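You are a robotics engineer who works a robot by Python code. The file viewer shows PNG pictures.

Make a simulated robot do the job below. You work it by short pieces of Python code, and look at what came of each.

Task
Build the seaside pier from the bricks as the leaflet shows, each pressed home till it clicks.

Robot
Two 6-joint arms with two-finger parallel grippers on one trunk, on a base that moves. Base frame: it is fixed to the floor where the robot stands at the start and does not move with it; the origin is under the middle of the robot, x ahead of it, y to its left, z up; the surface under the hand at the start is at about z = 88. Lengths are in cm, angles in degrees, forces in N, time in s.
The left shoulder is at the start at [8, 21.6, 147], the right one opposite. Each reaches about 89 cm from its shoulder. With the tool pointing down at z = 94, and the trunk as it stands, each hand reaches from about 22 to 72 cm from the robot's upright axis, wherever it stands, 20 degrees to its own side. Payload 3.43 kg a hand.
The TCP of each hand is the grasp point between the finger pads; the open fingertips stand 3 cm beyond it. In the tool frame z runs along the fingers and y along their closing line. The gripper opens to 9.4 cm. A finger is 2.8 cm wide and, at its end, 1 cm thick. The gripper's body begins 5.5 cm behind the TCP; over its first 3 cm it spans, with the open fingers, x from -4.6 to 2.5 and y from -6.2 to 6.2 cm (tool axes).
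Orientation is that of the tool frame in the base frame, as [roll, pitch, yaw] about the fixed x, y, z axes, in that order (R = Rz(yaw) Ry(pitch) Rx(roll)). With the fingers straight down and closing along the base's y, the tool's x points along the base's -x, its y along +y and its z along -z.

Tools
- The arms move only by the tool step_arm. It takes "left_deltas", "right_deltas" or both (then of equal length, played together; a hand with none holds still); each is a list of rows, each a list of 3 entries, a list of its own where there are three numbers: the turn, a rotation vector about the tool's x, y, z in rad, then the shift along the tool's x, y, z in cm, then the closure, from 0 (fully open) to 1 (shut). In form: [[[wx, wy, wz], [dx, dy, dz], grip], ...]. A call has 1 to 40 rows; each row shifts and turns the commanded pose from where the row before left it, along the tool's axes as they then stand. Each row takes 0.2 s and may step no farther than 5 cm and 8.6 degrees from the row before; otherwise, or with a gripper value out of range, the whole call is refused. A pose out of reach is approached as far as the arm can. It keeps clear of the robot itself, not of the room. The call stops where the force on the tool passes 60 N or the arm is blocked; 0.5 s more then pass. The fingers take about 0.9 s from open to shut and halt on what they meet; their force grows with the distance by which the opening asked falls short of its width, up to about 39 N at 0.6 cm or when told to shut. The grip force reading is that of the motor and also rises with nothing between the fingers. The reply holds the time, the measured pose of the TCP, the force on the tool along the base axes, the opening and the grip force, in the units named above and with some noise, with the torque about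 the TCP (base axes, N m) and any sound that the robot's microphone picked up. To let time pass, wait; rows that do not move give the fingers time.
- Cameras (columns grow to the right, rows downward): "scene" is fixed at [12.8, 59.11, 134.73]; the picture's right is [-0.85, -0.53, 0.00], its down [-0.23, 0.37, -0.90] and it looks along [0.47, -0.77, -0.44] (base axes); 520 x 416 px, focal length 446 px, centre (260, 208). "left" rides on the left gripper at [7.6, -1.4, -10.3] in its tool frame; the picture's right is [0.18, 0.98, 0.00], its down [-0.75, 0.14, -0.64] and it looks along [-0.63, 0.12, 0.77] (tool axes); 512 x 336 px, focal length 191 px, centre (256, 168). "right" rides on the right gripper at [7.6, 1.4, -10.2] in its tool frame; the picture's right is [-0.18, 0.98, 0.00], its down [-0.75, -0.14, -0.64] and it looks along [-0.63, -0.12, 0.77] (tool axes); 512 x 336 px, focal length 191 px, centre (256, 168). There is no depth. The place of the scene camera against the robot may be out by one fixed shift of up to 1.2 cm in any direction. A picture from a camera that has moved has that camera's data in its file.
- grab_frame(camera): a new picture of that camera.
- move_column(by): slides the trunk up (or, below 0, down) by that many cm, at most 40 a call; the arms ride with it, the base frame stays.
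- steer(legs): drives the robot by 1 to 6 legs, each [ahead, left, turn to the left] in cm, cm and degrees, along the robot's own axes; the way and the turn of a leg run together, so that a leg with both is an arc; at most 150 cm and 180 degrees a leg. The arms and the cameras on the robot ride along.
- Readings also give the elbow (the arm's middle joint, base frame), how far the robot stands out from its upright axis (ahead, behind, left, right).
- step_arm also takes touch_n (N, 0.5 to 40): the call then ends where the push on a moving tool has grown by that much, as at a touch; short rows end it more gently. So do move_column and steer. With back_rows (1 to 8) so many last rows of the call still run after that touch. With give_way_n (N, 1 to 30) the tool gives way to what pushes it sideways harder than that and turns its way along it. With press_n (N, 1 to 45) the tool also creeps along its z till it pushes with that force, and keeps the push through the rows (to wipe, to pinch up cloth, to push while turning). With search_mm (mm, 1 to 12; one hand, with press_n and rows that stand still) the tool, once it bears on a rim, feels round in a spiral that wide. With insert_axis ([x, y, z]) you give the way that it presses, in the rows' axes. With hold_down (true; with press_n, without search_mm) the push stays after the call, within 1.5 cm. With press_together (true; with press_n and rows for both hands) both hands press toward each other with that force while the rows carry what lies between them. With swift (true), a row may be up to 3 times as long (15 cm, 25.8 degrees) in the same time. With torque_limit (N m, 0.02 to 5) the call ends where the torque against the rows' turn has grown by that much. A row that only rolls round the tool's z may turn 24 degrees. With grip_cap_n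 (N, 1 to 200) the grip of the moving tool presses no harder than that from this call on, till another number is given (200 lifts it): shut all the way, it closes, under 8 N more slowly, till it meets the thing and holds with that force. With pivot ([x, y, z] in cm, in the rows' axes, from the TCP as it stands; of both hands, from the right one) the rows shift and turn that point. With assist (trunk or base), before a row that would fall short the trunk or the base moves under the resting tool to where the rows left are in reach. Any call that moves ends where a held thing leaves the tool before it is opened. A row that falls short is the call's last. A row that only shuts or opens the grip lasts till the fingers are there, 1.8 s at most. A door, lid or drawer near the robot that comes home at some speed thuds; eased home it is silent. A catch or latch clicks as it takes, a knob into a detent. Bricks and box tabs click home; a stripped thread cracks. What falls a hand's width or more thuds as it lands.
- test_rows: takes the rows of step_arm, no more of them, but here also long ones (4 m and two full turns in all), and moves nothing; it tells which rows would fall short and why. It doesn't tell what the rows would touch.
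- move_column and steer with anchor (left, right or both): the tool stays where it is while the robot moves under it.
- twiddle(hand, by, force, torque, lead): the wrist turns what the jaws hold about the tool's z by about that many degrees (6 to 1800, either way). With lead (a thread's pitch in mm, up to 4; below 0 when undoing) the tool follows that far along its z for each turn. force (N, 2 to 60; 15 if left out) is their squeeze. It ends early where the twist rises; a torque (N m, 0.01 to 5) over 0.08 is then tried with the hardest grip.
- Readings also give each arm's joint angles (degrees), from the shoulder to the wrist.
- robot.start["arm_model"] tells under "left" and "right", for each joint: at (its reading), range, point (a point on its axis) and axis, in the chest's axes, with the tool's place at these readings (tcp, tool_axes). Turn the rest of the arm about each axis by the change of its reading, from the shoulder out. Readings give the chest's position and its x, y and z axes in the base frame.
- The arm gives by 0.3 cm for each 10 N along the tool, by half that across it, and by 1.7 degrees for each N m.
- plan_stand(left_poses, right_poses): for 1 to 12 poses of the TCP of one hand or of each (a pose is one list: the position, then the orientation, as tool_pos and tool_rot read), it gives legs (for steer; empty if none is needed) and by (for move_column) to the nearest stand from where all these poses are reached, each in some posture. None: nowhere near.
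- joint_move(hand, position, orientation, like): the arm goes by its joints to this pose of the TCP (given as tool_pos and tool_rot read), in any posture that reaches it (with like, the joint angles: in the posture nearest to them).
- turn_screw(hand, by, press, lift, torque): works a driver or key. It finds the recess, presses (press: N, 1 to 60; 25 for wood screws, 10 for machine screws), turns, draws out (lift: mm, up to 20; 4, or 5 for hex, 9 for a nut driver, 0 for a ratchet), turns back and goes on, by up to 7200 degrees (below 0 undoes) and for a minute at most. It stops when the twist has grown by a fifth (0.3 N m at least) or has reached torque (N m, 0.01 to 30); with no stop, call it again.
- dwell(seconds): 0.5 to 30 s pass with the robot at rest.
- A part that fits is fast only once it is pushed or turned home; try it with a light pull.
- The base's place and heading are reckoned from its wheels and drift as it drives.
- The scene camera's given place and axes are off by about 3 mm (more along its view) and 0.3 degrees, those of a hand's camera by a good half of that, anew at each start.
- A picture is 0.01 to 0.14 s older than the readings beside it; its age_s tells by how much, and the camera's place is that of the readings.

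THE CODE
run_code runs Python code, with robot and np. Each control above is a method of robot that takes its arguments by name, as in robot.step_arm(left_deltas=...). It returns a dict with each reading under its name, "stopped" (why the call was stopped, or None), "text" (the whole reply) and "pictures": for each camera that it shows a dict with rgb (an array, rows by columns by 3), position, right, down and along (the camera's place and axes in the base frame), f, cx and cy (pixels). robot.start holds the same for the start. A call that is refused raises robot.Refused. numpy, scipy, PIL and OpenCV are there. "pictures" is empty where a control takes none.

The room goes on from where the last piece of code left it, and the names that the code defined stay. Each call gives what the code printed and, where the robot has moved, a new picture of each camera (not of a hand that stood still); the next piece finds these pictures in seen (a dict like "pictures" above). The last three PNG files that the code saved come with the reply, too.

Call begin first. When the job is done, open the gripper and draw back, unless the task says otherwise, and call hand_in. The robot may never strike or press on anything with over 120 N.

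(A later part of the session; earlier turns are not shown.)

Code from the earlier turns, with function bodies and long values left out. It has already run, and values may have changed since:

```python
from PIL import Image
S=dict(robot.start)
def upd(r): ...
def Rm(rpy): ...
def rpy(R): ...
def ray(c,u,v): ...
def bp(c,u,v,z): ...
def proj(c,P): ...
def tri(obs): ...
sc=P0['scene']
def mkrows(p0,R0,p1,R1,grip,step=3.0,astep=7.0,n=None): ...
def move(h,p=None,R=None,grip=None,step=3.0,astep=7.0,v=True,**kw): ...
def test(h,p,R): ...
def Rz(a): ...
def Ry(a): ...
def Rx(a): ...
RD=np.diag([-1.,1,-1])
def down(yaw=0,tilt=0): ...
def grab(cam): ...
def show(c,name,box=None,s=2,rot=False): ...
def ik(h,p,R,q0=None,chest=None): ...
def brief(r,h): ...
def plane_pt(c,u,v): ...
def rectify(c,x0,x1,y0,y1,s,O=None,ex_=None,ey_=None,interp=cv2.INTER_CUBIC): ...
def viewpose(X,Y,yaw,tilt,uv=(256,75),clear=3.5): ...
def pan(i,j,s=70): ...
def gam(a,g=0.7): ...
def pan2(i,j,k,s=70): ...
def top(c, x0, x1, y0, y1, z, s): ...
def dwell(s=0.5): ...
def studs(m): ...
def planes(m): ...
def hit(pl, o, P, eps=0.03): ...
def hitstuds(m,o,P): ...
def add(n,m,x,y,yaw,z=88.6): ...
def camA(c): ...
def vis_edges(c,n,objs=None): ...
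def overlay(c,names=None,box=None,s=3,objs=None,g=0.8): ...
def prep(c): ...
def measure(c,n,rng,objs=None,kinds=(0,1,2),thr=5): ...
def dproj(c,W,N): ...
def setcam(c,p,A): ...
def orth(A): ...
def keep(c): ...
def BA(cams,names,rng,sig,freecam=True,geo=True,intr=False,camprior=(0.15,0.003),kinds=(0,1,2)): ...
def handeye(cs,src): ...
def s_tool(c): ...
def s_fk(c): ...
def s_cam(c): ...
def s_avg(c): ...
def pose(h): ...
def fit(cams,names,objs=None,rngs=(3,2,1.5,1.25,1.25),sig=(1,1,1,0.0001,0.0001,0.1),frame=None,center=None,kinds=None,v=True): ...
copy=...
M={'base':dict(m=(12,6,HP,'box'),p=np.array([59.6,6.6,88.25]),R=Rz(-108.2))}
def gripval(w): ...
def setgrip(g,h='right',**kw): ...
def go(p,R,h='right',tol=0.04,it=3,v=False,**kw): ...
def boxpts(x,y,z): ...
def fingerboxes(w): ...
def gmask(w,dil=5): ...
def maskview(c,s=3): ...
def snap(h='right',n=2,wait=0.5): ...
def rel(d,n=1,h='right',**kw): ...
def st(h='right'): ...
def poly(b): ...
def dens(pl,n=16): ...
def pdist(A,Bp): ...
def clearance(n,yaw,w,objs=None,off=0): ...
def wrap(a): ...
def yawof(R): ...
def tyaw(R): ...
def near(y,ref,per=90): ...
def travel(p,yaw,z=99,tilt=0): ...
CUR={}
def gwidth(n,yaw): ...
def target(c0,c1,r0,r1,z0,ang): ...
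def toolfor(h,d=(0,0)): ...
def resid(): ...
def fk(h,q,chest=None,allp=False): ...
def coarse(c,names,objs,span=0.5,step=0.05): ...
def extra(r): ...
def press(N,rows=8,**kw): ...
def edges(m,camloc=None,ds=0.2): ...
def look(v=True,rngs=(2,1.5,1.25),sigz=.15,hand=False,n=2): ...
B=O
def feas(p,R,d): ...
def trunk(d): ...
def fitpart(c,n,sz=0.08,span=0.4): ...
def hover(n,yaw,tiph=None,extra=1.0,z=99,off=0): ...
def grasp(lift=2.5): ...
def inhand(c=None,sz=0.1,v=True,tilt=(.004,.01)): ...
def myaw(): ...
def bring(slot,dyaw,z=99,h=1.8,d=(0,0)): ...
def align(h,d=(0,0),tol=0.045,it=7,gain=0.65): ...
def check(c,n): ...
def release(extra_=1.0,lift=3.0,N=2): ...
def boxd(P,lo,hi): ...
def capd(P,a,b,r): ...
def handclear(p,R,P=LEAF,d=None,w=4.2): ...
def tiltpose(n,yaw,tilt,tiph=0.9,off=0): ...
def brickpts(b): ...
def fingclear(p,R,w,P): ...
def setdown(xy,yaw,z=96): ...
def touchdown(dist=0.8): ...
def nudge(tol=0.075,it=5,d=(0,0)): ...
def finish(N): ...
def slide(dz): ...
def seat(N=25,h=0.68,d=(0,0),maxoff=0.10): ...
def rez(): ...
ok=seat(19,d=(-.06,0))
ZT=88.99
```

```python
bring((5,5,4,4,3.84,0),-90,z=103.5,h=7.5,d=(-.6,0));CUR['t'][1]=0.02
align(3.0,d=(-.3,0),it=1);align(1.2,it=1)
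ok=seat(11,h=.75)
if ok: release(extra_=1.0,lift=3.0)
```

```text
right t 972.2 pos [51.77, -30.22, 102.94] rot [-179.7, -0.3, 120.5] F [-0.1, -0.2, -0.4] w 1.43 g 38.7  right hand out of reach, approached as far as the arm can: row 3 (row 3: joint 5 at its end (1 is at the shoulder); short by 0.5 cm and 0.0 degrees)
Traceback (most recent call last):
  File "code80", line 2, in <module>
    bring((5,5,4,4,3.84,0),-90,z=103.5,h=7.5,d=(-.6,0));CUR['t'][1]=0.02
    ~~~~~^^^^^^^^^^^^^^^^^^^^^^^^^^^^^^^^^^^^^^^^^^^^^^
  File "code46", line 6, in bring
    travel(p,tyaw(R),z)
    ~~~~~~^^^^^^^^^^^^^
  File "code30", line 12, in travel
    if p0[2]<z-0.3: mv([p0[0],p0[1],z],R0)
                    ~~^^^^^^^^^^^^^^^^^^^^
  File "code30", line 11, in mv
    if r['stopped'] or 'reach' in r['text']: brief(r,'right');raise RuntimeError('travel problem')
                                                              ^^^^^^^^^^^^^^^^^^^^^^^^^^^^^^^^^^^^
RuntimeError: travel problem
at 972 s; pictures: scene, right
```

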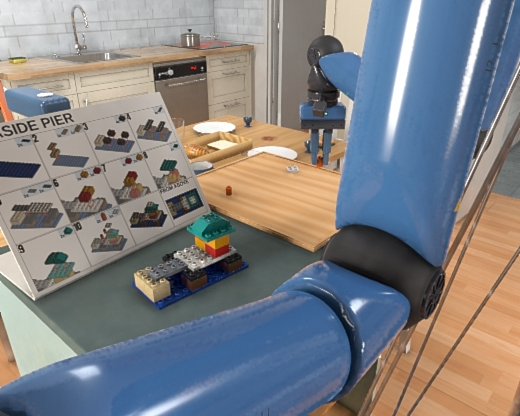

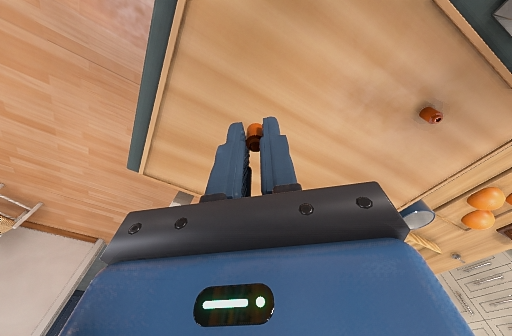

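```python
move('right',[56,-27,101.5],down(-65));travel([62,-16,102.5],-85,z=101.5)
bring((5,5,4,4,3.84,0),-90,z=103.5,h=7.5,d=(-.6,0));CUR['t'][1]=0.02
align(3.0,d=(-.3,0),it=1);align(1.2,it=1)
ok=seat(11,h=.75)
if ok: release(extra_=1.0,lift=3.0)
```

```text
right t 973.2 pos [56.0, -27.28, 101.38] rot [179.7, 0.2, 115.0] F [-0.3, -0.1, -0.6] w 1.43 g 39.1  
in hand t [-0.051, 0.027, 3.7] rot [ 0.26 -0.32 59.42] inl 0.73
inl 0.77 base [59.61  6.69 88.2 ] -106.89  off seat (u,v,h) [-0.701, -0.049, 7.393] yaw 0.00 lean [ 0.25 -0.67]
inl 0.74 base [59.59  6.63 88.16] -106.91  off seat (u,v,h) [-0.273, -0.141, 2.961] yaw 0.00 lean [0.02 0.15]
inl 0.74 base [59.71  6.69 88.21] -106.89  off seat (u,v,h) [0.153, -0.058, 1.164] yaw 0.00 lean [0.18 0.03]
inl 0.75 base [59.64  6.66 88.15] -106.93  off seat (u,v,h) [0.07, 0.032, 0.732] yaw 0.00 lean [0.1  0.09]
inl 0.76 base [59.66  6.67 88.21] -106.92  off seat (u,v,h) [0.047, 0.045, 0.699] yaw 0.00 lean [0.1  0.09]
inl 0.76 base [59.59  6.62 88.12] -106.94  off seat (u,v,h) [-0.045, -0.001, 0.737] yaw 0.00 lean [0.02 0.16]
touch [-0.7, 0.3, -0.6] False
inl 0.77 base [59.64  6.71 88.18] -106.89  off seat (u,v,h) [0.011, 0.13, 0.413] yaw 0.00 lean [0.1 0.1]
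  rd [62.22, 6.85, 96.01]
  off seat (u,v,h) [0.011, 0.13, 0.413] yaw 0.00 lean [0.1 0.1]
inl 0.78 base [59.64  6.69 88.16] -106.85  off seat (u,v,h) [0.012, -0.006, 0.476] yaw 0.00 lean [0.1 0.1]
touch [-0.2, 1.3, 1.8] False
inl 0.76 base [59.67  6.68 88.18] -106.89  off seat (u,v,h) [-0.016, -0.009, 0.267] yaw 0.00 lean [0.1 0.1]
  rd [62.17, 6.96, 95.96]
t [0.   0.03 3.62]
  off seat (u,v,h) [-0.066, 0.002, 0.345] yaw 0.00 lean [0.1 0.1]
press: heard: click F [-2.1, -2.2, 9.3] T [-0.06, 0.03, 0.02]
inl 0.76 base [59.75  6.69 88.09] -106.89  off seat (u,v,h) [-0.069, 0.002, 0.058] yaw 0.00 lean [0.04 0.02]
  sank 0.30
press:  F [1.1, -0.6, 1.2] T [0.0, -0.04, -0.02]
inl 0.72 base [59.6   6.74 88.17] -106.76
fit ['or1'] d [ 0.   -0.01 -0.  ] [-0.08  0.07  0.  ] n 87 med 0.32 inl 0.68
at 1001 s; pictures: scene, right, a.png, c.png
```

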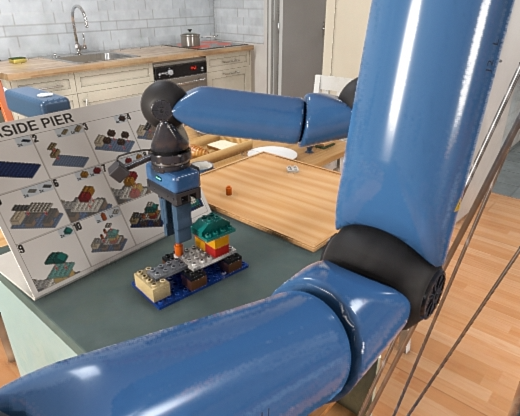

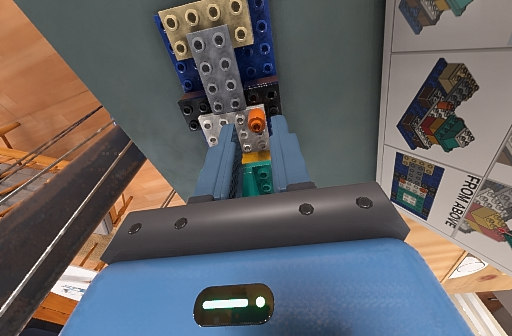

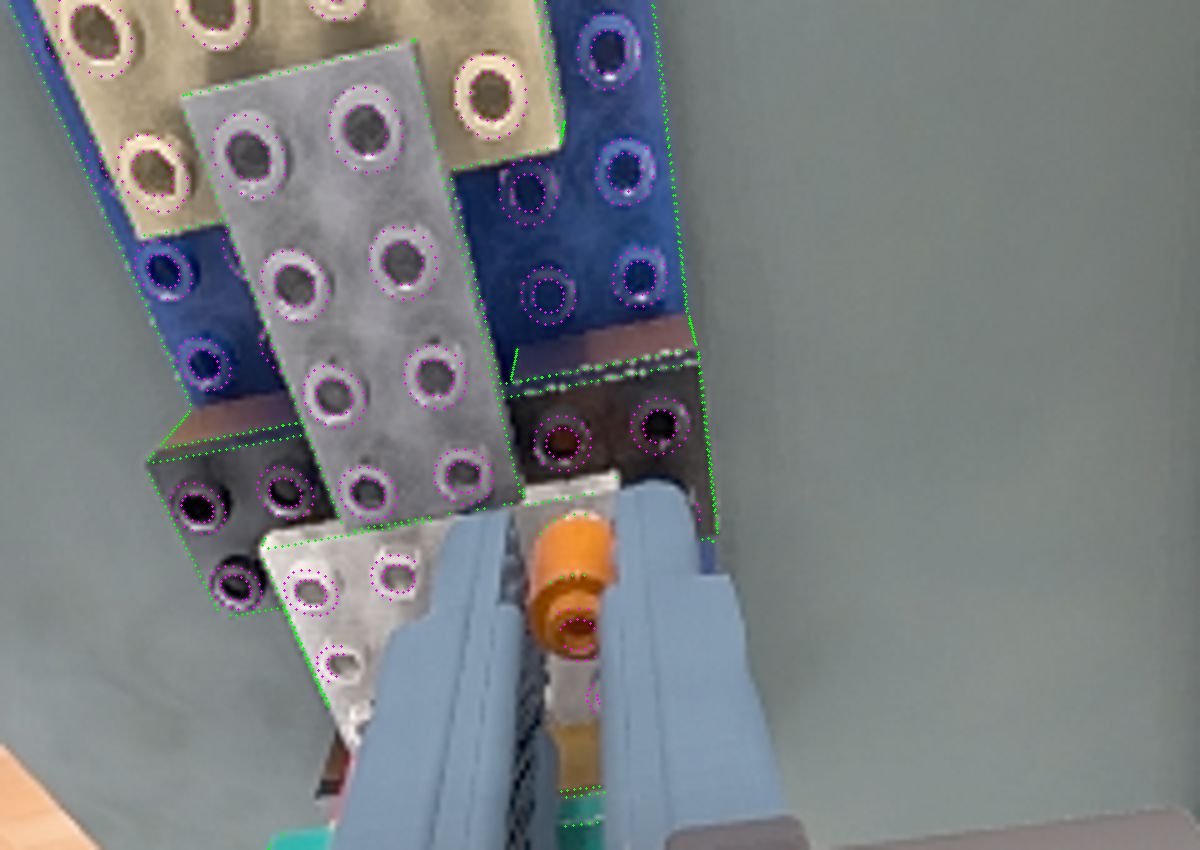

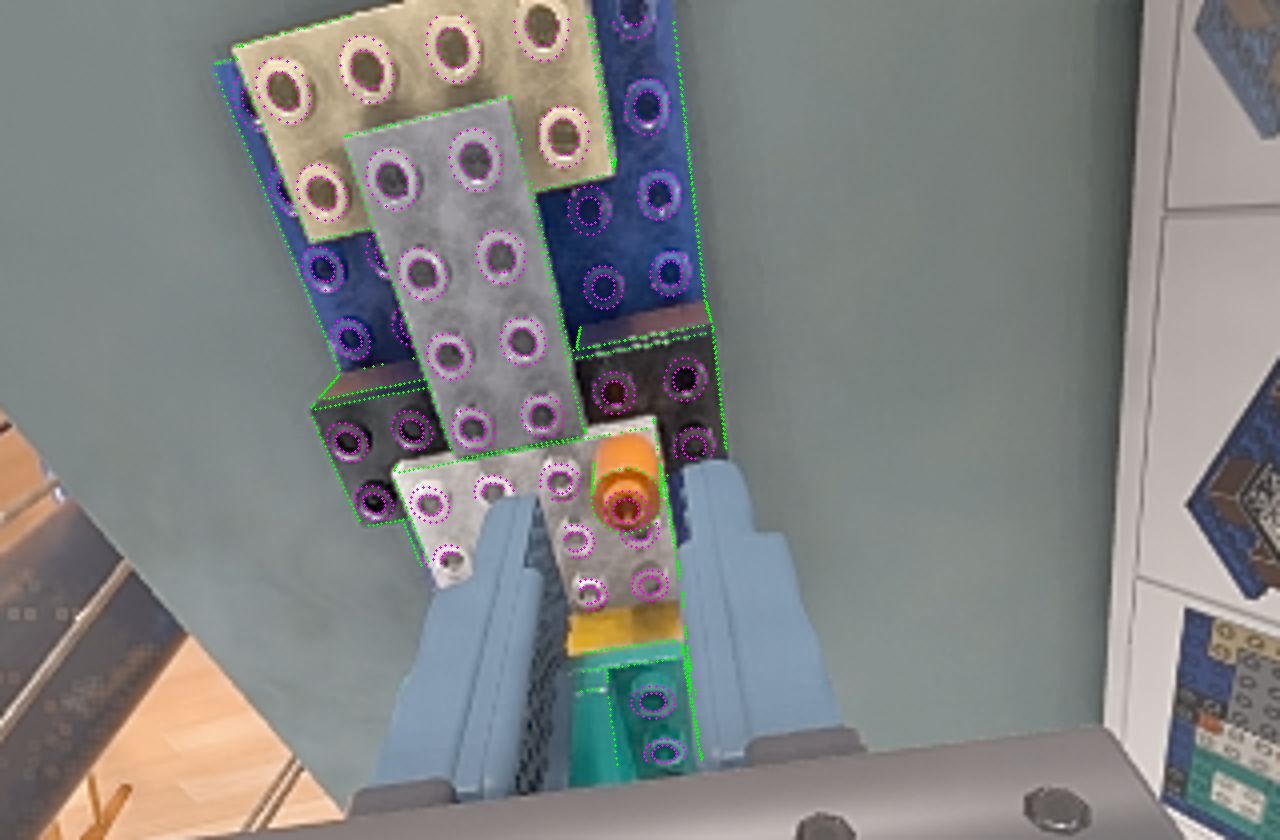

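```python
travel([62,-16,103],-85,z=103.5)
print(handclear(*tiltpose('or2',45,0),d=-3),handclear(np.array([73.8,-25.2,99]),down(45),d=-3))
travel([64,-26,100],45,z=100)
c=hover('or2',45,tiph=0.68,extra=1.4,z=98);grasp()
assert CUR['q']>.45 and 1.3<S['right_width']<1.6
travel([64,-26,100],0,z=99);travel([62,-16,102.5],-85,z=101.5)
bring((5,5,1,1,3.84,0),-90,z=103.5,h=7.5,d=(-.6,0));CUR['t'][1]=0.02
align(3.0,d=(-.3,0),it=1);align(1.2,it=1)
ok=seat(11,h=.75)
if ok: release(extra_=1.0,lift=3.0)
```

```text
{'fing': 6.1, 'body': 4.3, 'cam': 11.4, 'wrist': 6.7, 'arm': 8.6, 'ok': 1.0} {'fing': 6.7, 'body': 6.4, 'cam': 13.5, 'wrist': 8.8, 'arm': 11.1, 'ok': 1.0}
or2 [ 73.76 -25.25  88.99] yaw -0.2 inl 0.69
 tool yaw 45 w 1.6 clear (4.68, 'rim')
or2 [ 73.84 -25.22  88.99] yaw -0.2 inl 0.72
grasp err [ 0.16 -0.04  0.13] [-0.19  0.19  0.25] [0.2, -0.3, 1.0]
t0 [0.07 0.   3.81] w 1.44 38.9 F [-0.3, -0.6, 0.8] 
in hand t [0.019, 0.047, 3.813] rot [  0.16  -0.18 -45.46] inl 0.76
in hand t [0.036, 0.012, 3.813] rot [  0.05  -0.08 -45.46] inl 0.89
inl 0.76 base [59.64  6.71 88.15] -106.70  off seat (u,v,h) [-0.567, -0.052, 7.516] yaw 0.00 lean [-0.21  0.01]
inl 0.75 base [59.56  6.69 88.09] -106.68  off seat (u,v,h) [-0.294, 0.009, 2.981] yaw 0.00 lean [-0.29  0.07]
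inl 0.72 base [59.61  6.68 88.14] -106.66  off seat (u,v,h) [0.071, 0.012, 0.976] yaw 0.00 lean [-0.29  0.07]
inl 0.73 base [59.59  6.66 88.12] -106.65  off seat (u,v,h) [0.047, 0.028, 0.768] yaw 0.00 lean [-0.29  0.07]
touch [-0.1, -0.5, -0.1] False
inl 0.70 base [59.6   6.65 88.15] -106.79  off seat (u,v,h) [0.062, 0.005, 0.155] yaw 0.00 lean [-0.21  0.01]
  rd [57.41, 8.2, 95.92]
t [0.16 0.04 3.62]
  off seat (u,v,h) [-0.06, 0.029, 0.345] yaw 0.00 lean [-0.21  0.01]
press: heard: click F [-1.8, -3.8, 11.4] T [0.0, 0.06, 0.0]
inl 0.70 base [59.68  6.72 88.04] -106.75  off seat (u,v,h) [-0.062, 0.033, 0.065] yaw 0.00 lean [-0.21  0.01]
  sank 0.33
press:  F [-0.3, -1.2, 2.7] T [0.0, -0.01, 0.03]
inl 0.73 base [59.6   6.71 88.12] -106.70
fit ['or2'] d [ 0.02 -0.02  0.  ] [-0.04  0.01  0.  ] n 105 med 0.23 inl 0.74
at 1048 s; pictures: scene, right, b.png, a.png, c.png
```

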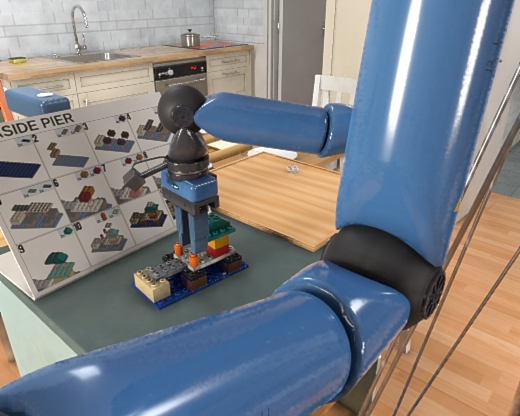

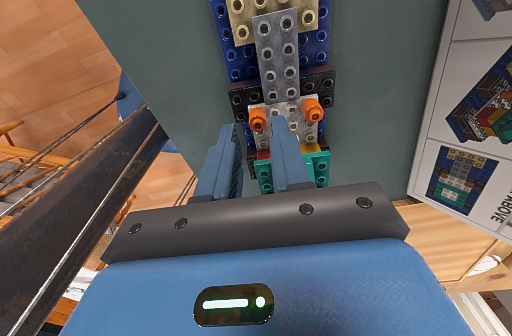

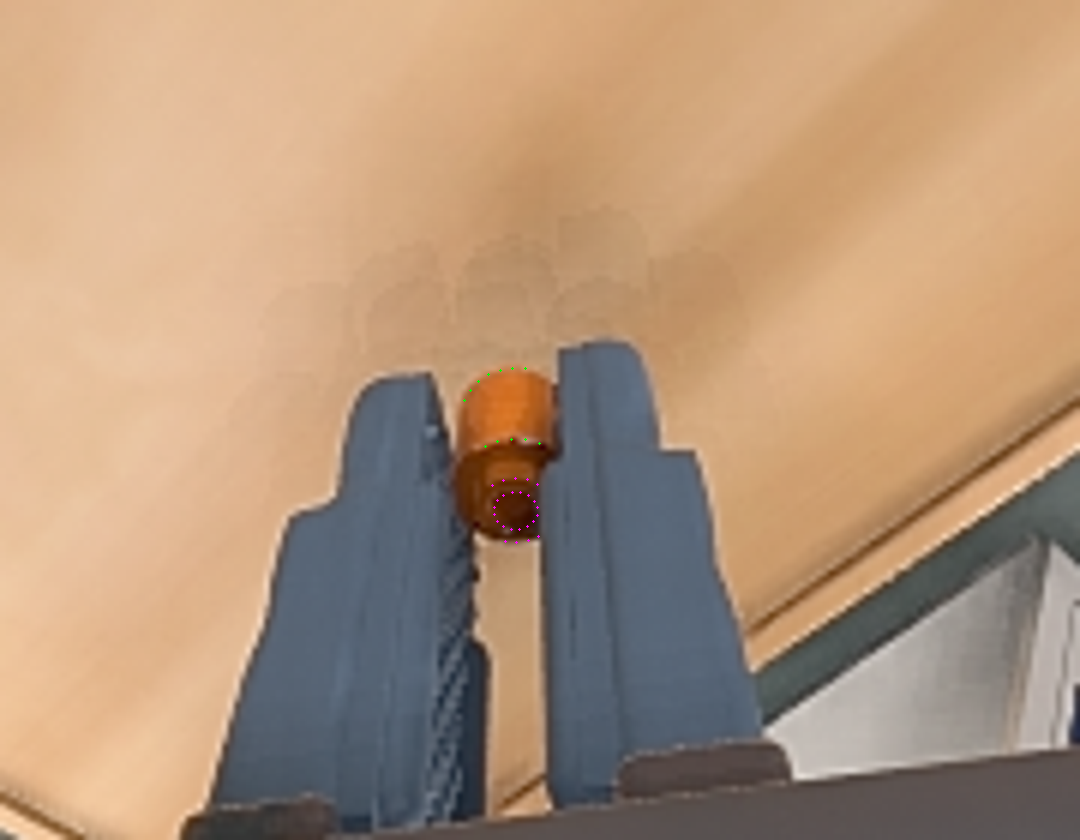

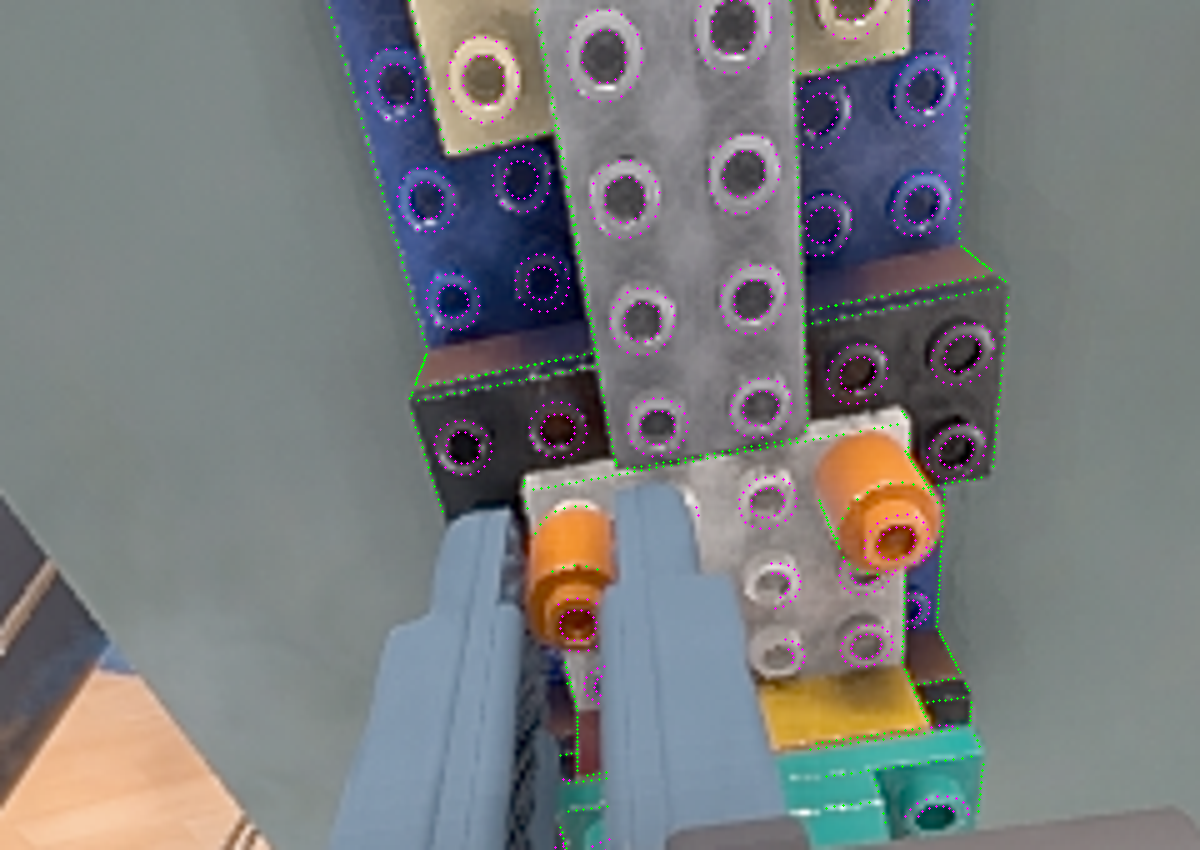

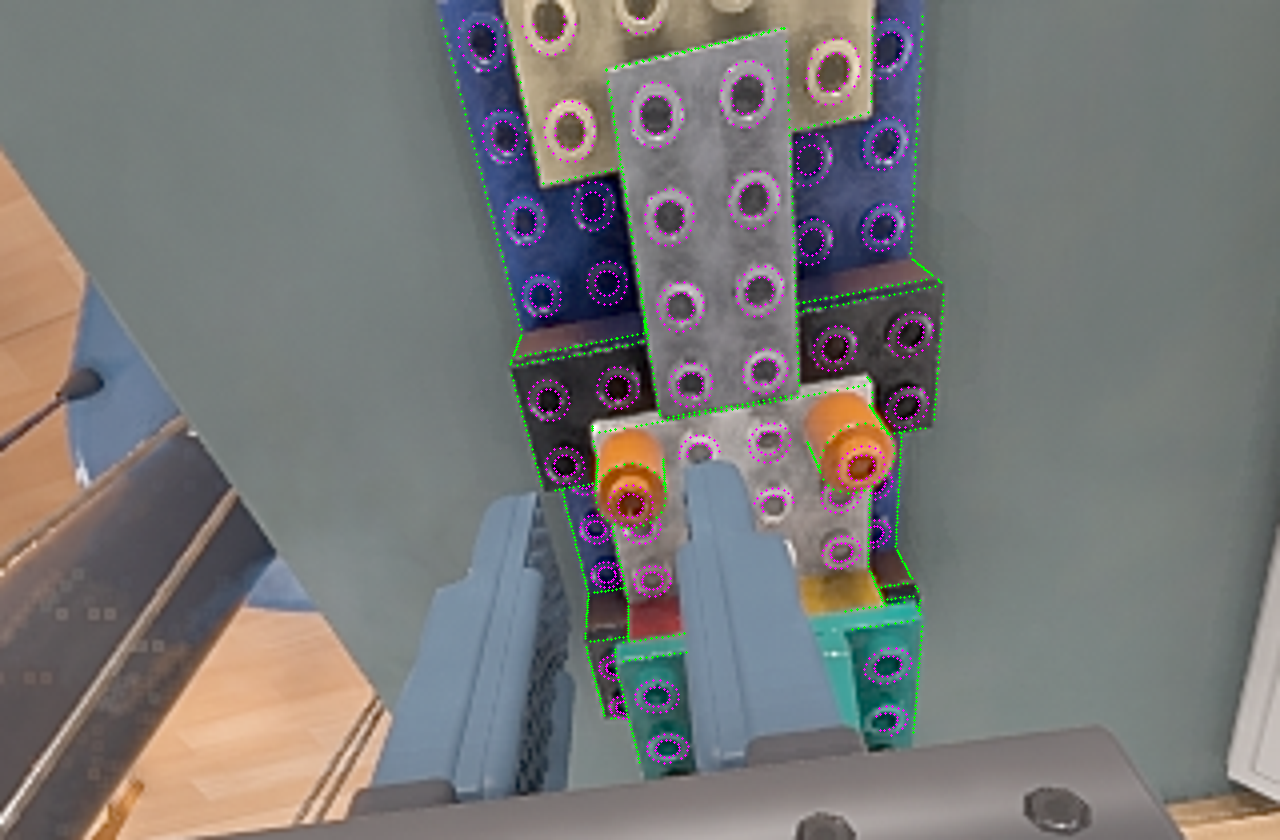

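```python
ZT=89.05;B['white22']['p'][2]=ZT
travel([62,-16,103],-85,z=103.5)
travel([64,-34,100],-54,z=100)
c=hover('white22',-54,tiph=0.17,z=98);grasp()
assert CUR['q']>.5 and 2.9<S['right_width']<3.2
travel([63,-30,100],-30,z=98);travel([62,-16,102.5],-17,z=100)
bring((8,9,2,3,10.24,0),0,z=103.4,h=1.8);align(1.1,it=1)
ok=seat(20,h=.72)
if ok: release(lift=2.2)
```

```text
white22 [ 68.06 -48.6   89.07] yaw 36.1 inl 0.78
 tool yaw -53.9 w 3.2 clear (2.98, 'rim')
white22 [ 67.96 -48.56  89.06] yaw 35.7 inl 0.87
grasp err [ 0.07  0.02 -0.08] [0.01 0.2  0.3 ] [-0.6, -0.9, 0.1]
t0 [0.01 0.   3.09] w 3.11 38.8 F [0.1, 0.6, -0.2] 
in hand t [-0.071, 0.028, 3.112] rot [-0.19 -0.17 90.14] inl 0.76
in hand t [-0.087, 0.018, 3.113] rot [-0.28 -0.17 90.29] inl 0.83
inl 0.74 base [59.61  6.76 88.11] -106.72  off seat (u,v,h) [0.15, 0.032, 1.808] yaw -0.04 lean [ 0.22 -0.55]
inl 0.74 base [59.57  6.73 88.08] -106.75  off seat (u,v,h) [-0.007, 0.019, 1.068] yaw -0.04 lean [0.08 0.2 ]
inl 0.75 base [59.62  6.69 88.09] -106.82  off seat (u,v,h) [0.022, 0.122, 0.792] yaw -0.06 lean [0.08 0.21]
inl 0.75 base [59.64  6.69 88.09] -106.83  off seat (u,v,h) [0.076, 0.07, 0.767] yaw -0.06 lean [0.08 0.21]
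inl 0.75 base [59.65  6.78 88.15] -106.77  off seat (u,v,h) [0.004, 0.005, 0.835] yaw -0.02 lean [0.16 0.14]
touch [-0.7, -0.1, 0.4] False
inl 0.76 base [59.65  6.8  88.1 ] -106.51  off seat (u,v,h) [0.008, -0.002, 0.32] yaw -0.18 lean [0.09 0.21]
  rd [58.22, 2.26, 101.71]
press: heard: click F [-3.2, -1.5, 19.3] T [-0.14, 0.1, 0.01]
inl 0.76 base [59.88  6.75 87.98] -106.63  off seat (u,v,h) [-0.004, 0.015, 0.018] yaw -0.22 lean [ 0.04 -0.  ]
  sank 0.27
press:  F [1.4, -1.2, 2.7] T [0.0, 0.0, 0.03]
inl 0.74 base [59.68  6.72 88.08] -106.63
fit ['white22'] d [-0.02 -0.07  0.16] [ 0.04 -0.06 -0.28] n 132 med 0.17 inl 0.81
at 1094 s; pictures: scene, right, b.png, a.png, c.png
```

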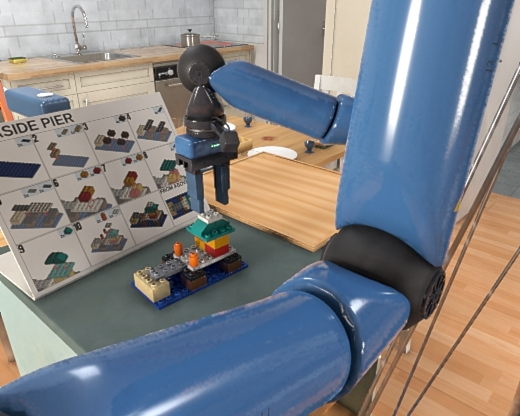

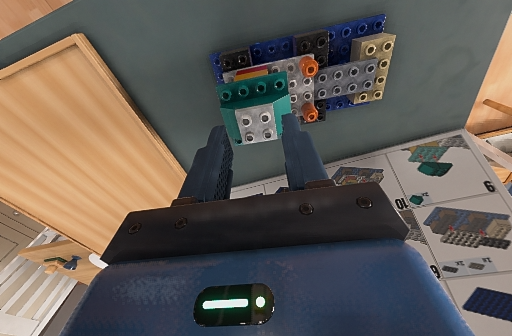

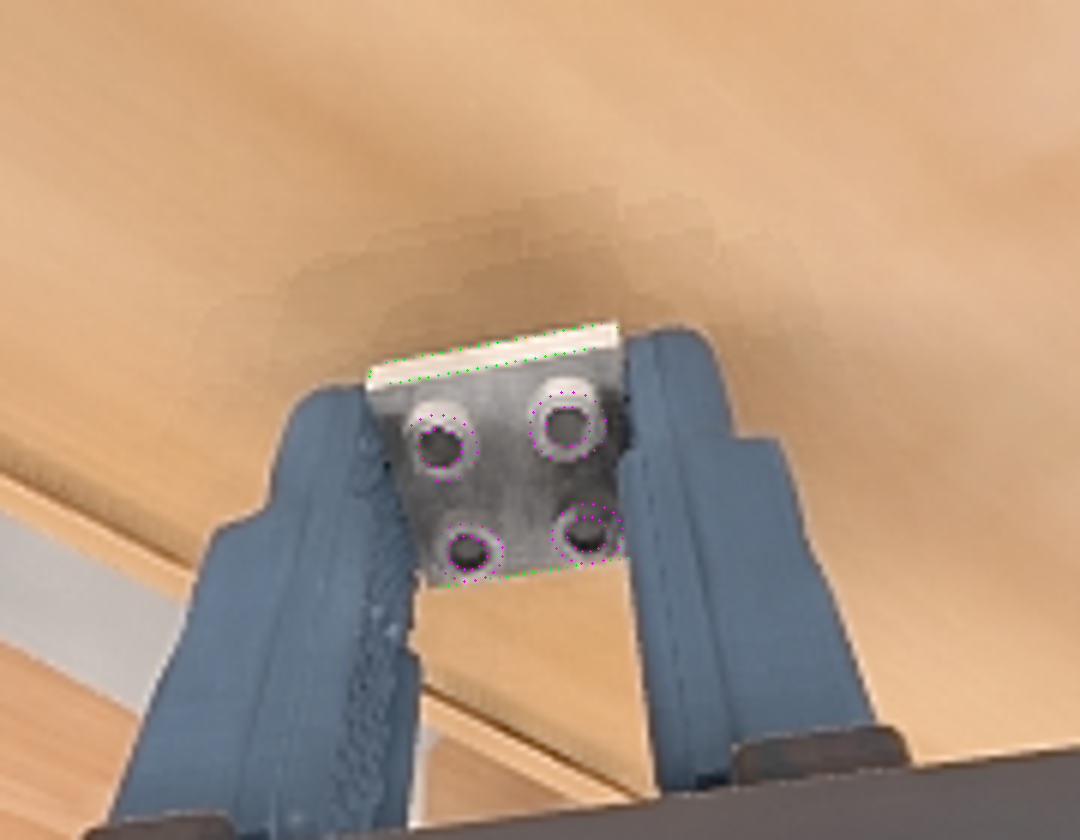

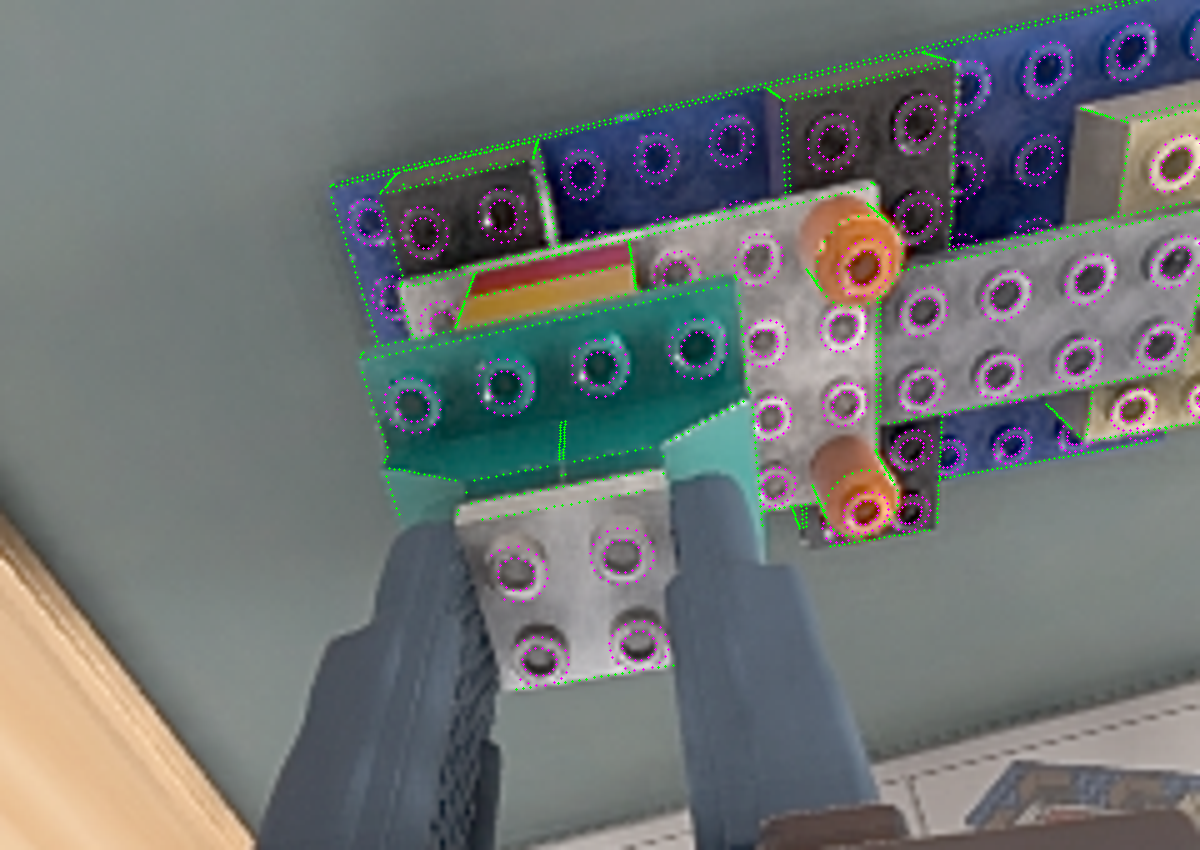

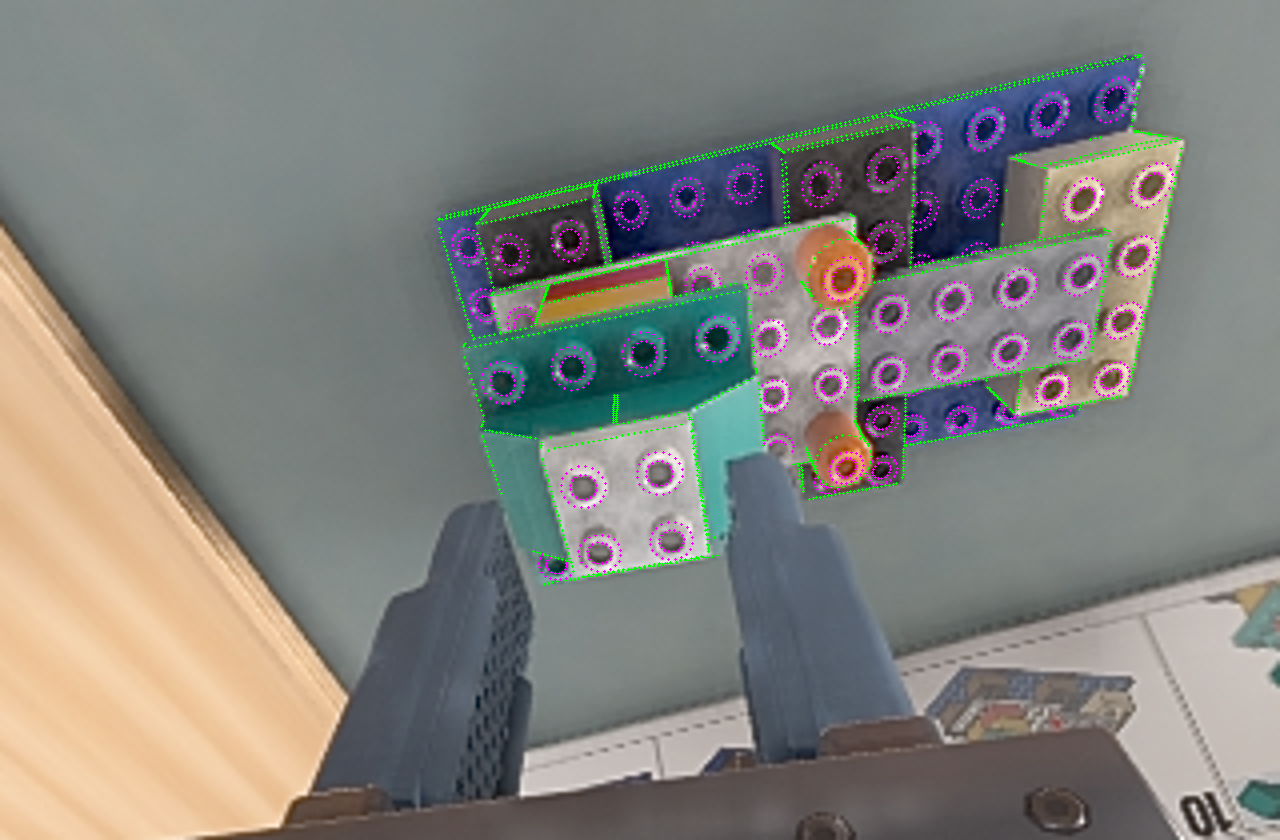

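```python
travel([60,-14,103.5],-17,z=103.6);setgrip(0.0)
views=[([54,-13,97],73,42),([48,-5,97],28,42),([47,8,97],-17,42)]
for p,y,t in views:
    q,e=ik('right',np.array(p,float),down(y,t),q0=[0,0,0,110,0,-70,0]);print(q,round(e,2),fk('right',q,allp=True)[2][3])
move('right',[56,-16,101],down(40,15))
FV=[]
p,y,t=views[0];r=move('right',p,down(y,t));c,O=look(n=4);FV.append(c)
show(gam(c['rgb'],.8),'a.png',(130,20,390,210),5,rot=True)
```

```text
[  8.64  -8.6    0.   103.24  41.5  -87.95 -80.72] 0.0 [ 18.41 -21.27 113.35]
[-32.77 -26.87   0.   117.23  -4.18 -48.55   6.26] 0.0 [  9.14 -28.6  115.73]
[-67.8    0.97   0.    93.29 -41.76 -89.66  83.23] 0.0 [ 21.78 -17.55 113.56]
right t 1100.2 pos [55.96, -15.99, 101.12] rot [179.9, 14.6, -139.7] F [-0.8, -0.2, 0.0] w 9.38 g 0.1  
right t 1102.1 pos [54.0, -12.96, 96.9] rot [-180.0, 42.4, -106.7] F [-0.3, -0.4, -0.1] w 9.38 g 0.0  
inl 0.60 base [59.67  6.8  88.13] -105.95
at 1103 s; pictures: scene, right, a.png
```

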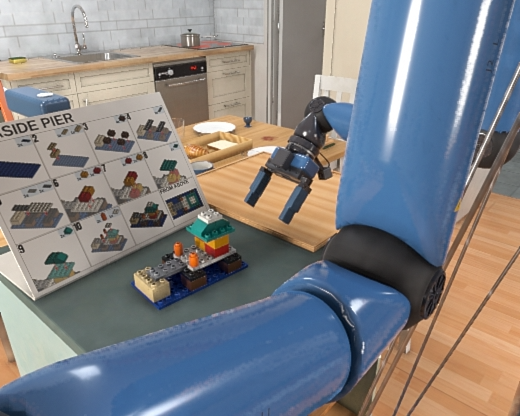

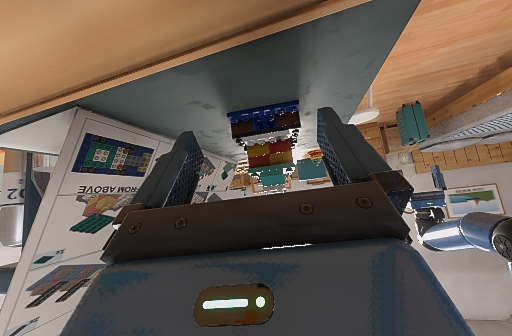

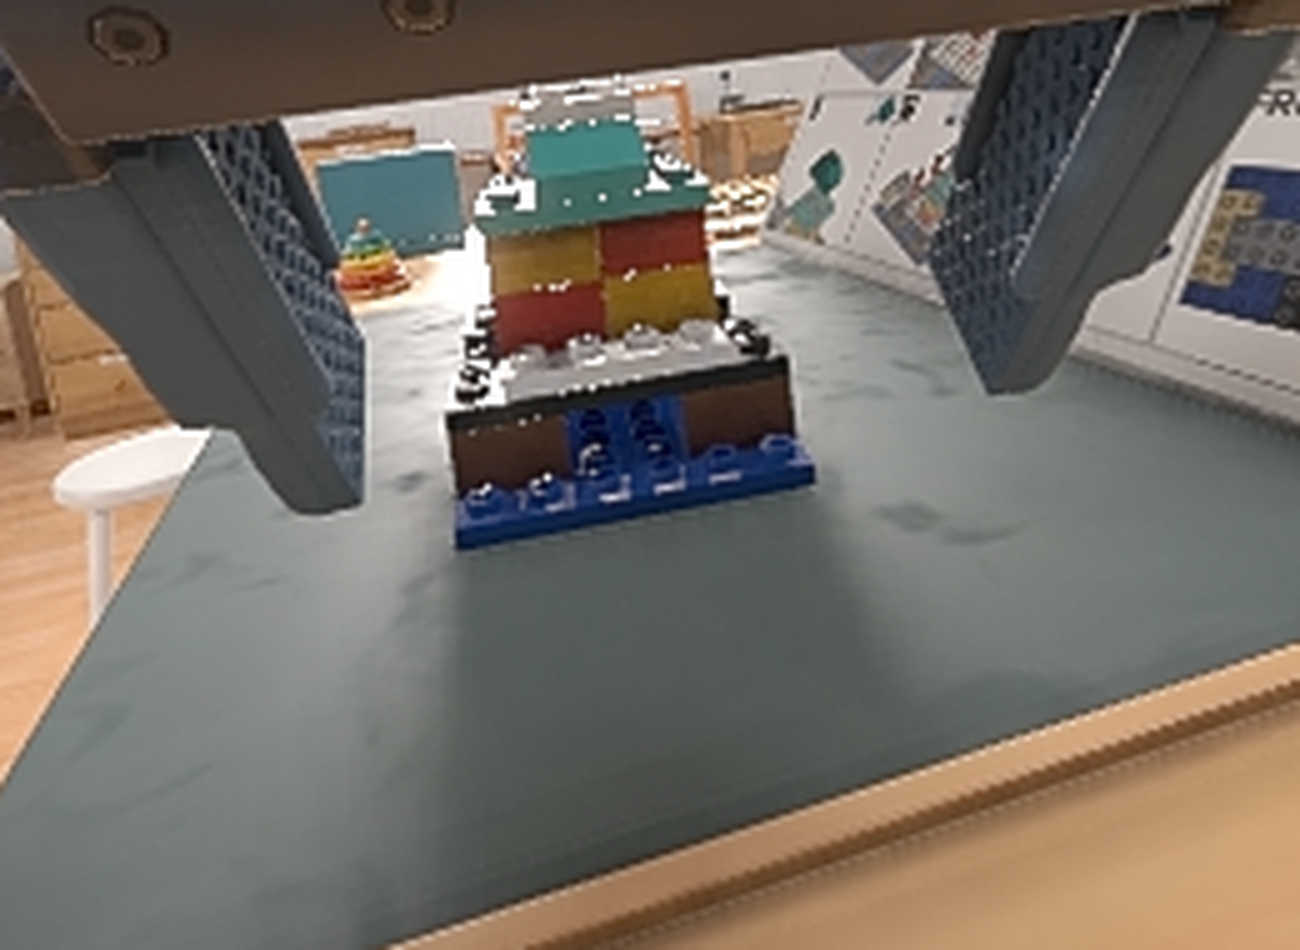

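```python
move('right',[47,-7,98],down(28,40));c,O=look(n=4);FV.append(c);print()
move('right',[47,6,98],down(-12,40));c,O=look(n=4);FV.append(c);print()
show(gam(c['rgb'],.8),'a.png',(120,30,400,210),5,rot=True)
Image.fromarray(overlay(c,objs=M,box=(120,30,400,210),s=5)).rotate(180).save('b.png')
O=copy.deepcopy(M);fit([c],list(O),O,rngs=(1.5,1.25,1.25),sig=(1,1,1,.01,.01,.05))
for n in O:
    if len(vis_edges(c,n,O)[0])>25:
        O2=copy.deepcopy(O);tot,q=fit([c],[n],O2,rngs=(2,1.5,1.25,1.25),sig=(1e-3,1e-3,.5,1e-4,1e-4,1e-4),v=False);print(n,'dz %.2f inl %.2f'%(tot[2],q),end='; ')
```

```text
right t 1104.4 pos [46.73, -7.18, 97.89] rot [180.0, 40.0, -152.0] F [-0.3, 0.5, 0.0] w 9.38 g 0.0  
inl 0.69 base [59.67  6.73 88.13] -106.57
right t 1106.3 pos [46.95, 3.56, 97.96] rot [-180.0, 40.0, 175.8] F [0.1, -0.3, -0.3] w 9.38 g 0.1  right hand out of reach, approached as far as the arm can: row 5 (row 5: the arm would meet the robot's body; short by 0.4 cm and 1.0 degrees)
inl 0.65 base [59.59  6.64 88.07] -106.58
fit 21 d [ 0. -0. -0.] [-0.14 -0.03 -0.15] n 3255 med 0.28 inl 0.66
base dz 0.00 inl 0.65; tanB dz 0.00 inl 0.63; tanP dz 0.00 inl 0.45; br3 dz 0.02 inl 0.88; br4 dz 0.02 inl 0.95; blackA dz -0.00 inl 0.81; blackB dz -0.01 inl 0.71; white46 dz 0.00 inl 0.67; ye1 dz 0.08 inl 0.80; re1 dz 0.04 inl 0.62; re2 dz 0.01 inl 0.79; ye2 dz 0.01 inl 0.68; teal dz -0.00 inl 0.59; sl2 dz -0.00 inl 0.72; sl1 dz 0.01 inl 0.72; or1 dz -0.05 inl 0.55; or2 dz 0.02 inl 0.74; white22 dz -0.00 inl 0.51;
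at 1107 s; pictures: scene, right, a.png, b.png
```

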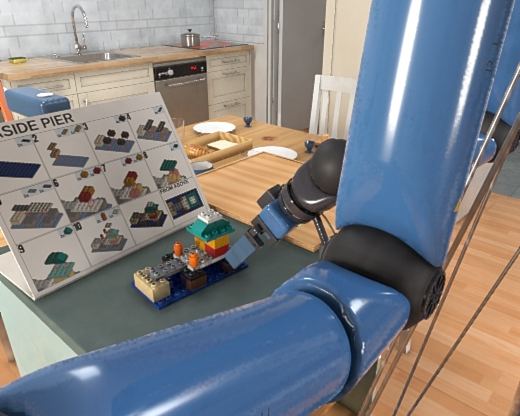

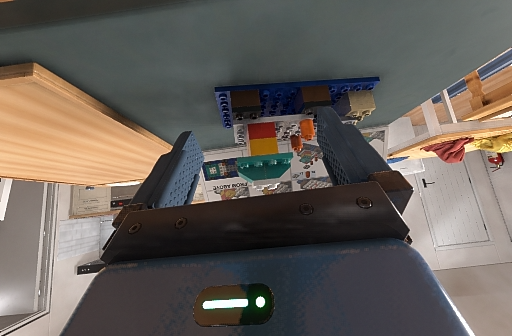

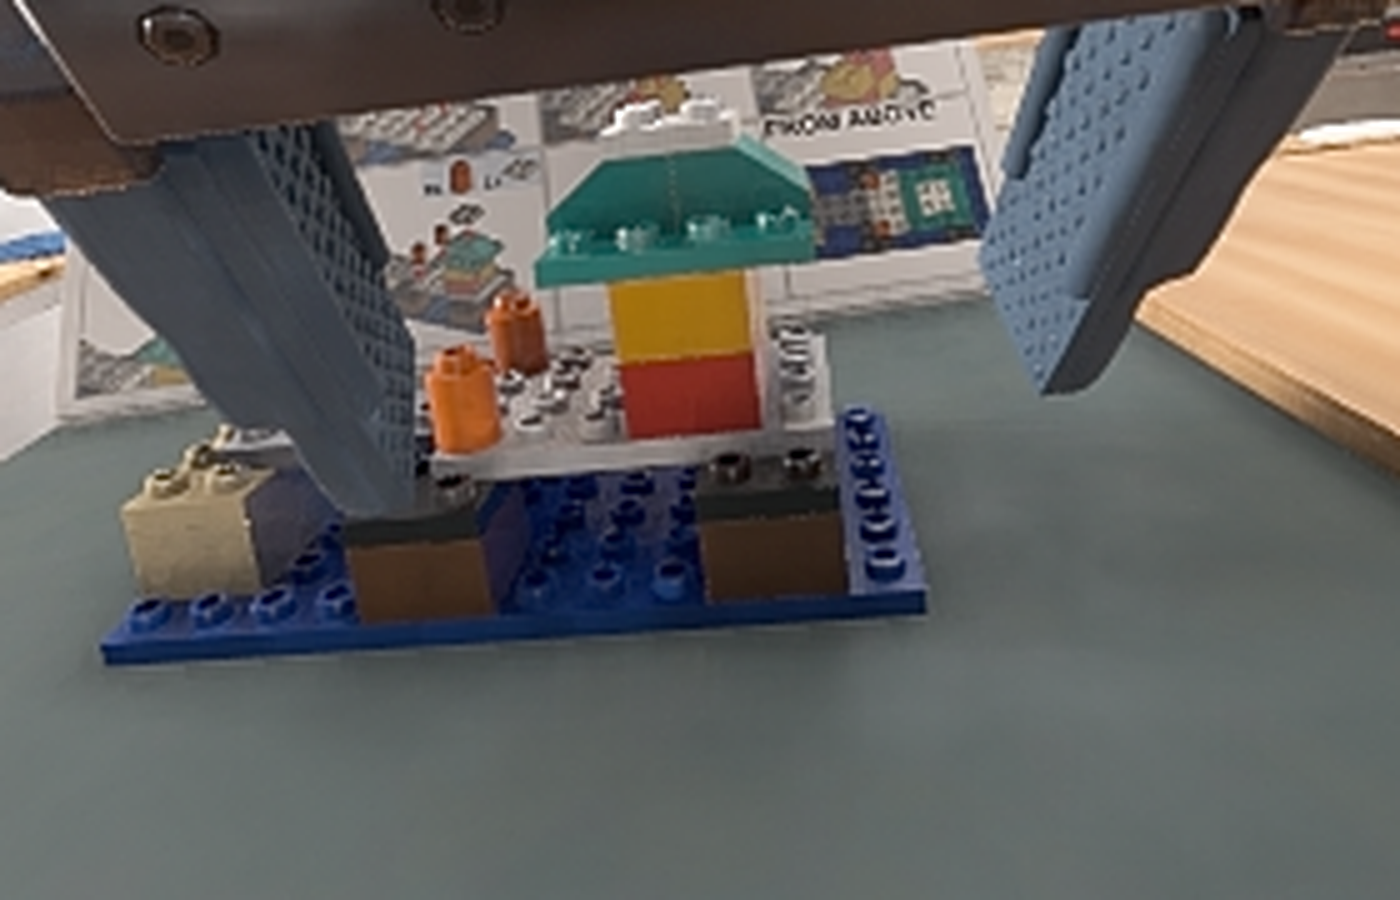

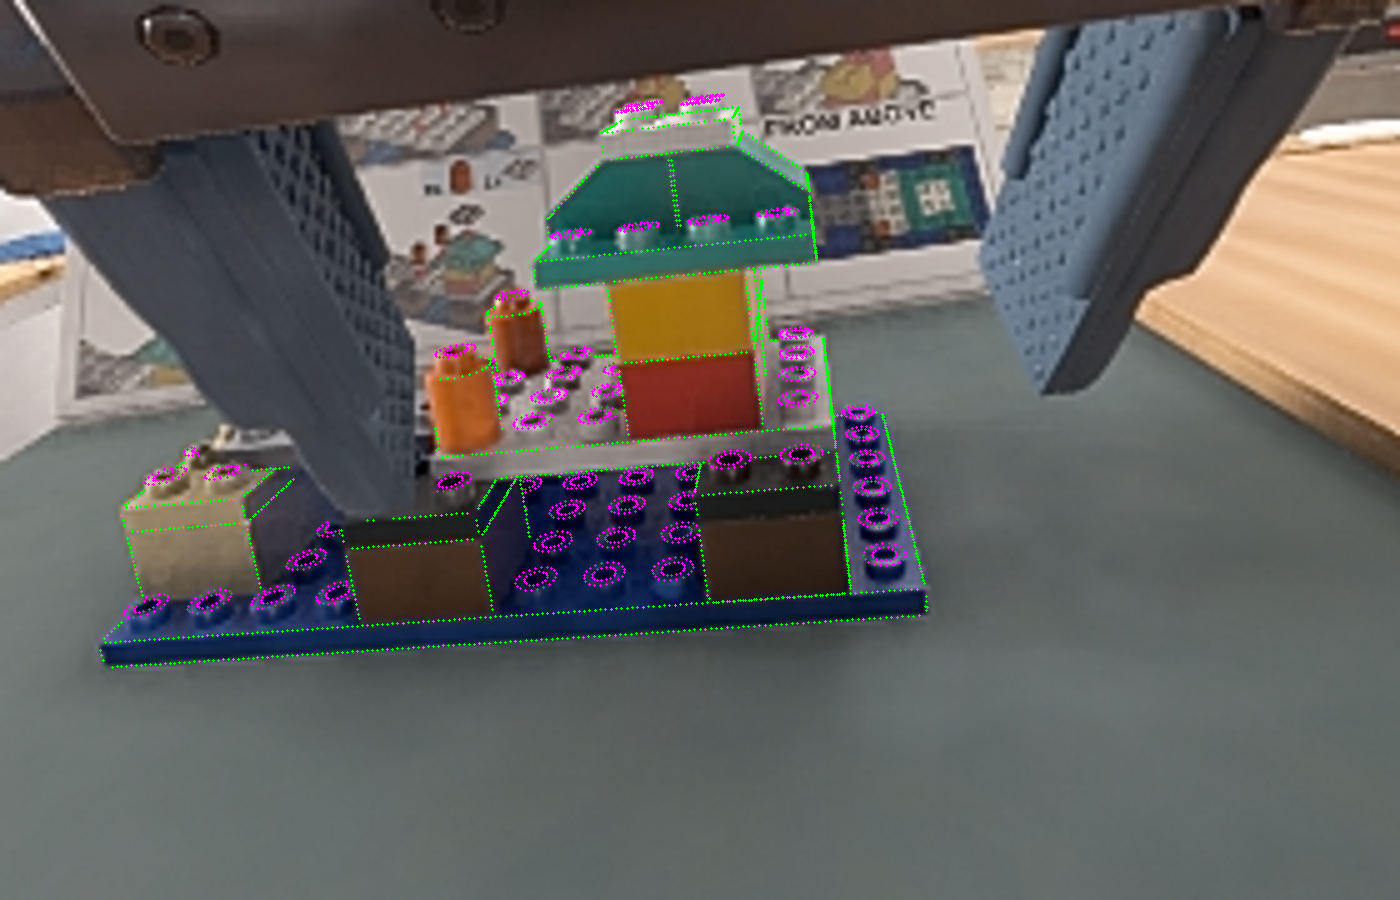

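```python
move('right',[47,-7,98],down(25,40))
move('right',[50,-20,99],down(15,15))
move('right',[48,-32,100],down(0,0));dwell(1)
c=grab('scene');print(S['right_width'],S['left_width'],S['right_wrist_force'])
a=Image.fromarray(sc['rgb']).crop((0,80,340,330)).resize((850,625),Image.LANCZOS);b=Image.fromarray(c['rgb']).crop((0,80,340,330)).resize((850,625),Image.LANCZOS)
Image.fromarray(np.hstack([np.array(a),np.array(b)])).save('a.png')
show(c,'b.png',(120,195,260,315),8)
```

```text
right t 1108.3 pos [46.93, -6.81, 98.04] rot [179.4, 39.9, -154.7] F [-0.3, 0.4, 0.0] w 9.38 g 0.0  
right t 1110.4 pos [50.02, -20.01, 99.09] rot [180.0, 15.0, -165.0] F [0.2, -0.5, 0.6] w 9.38 g 0.0  
right t 1111.8 pos [47.86, -31.88, 100.03] rot [180.0, -0.4, -180.0] F [0.3, 0.0, 0.6] w 9.38 g 0.1  
9.38 9.42 [0.1, -1.0, 0.1]
at 1113 s; pictures: scene, right, a.png, b.png
```

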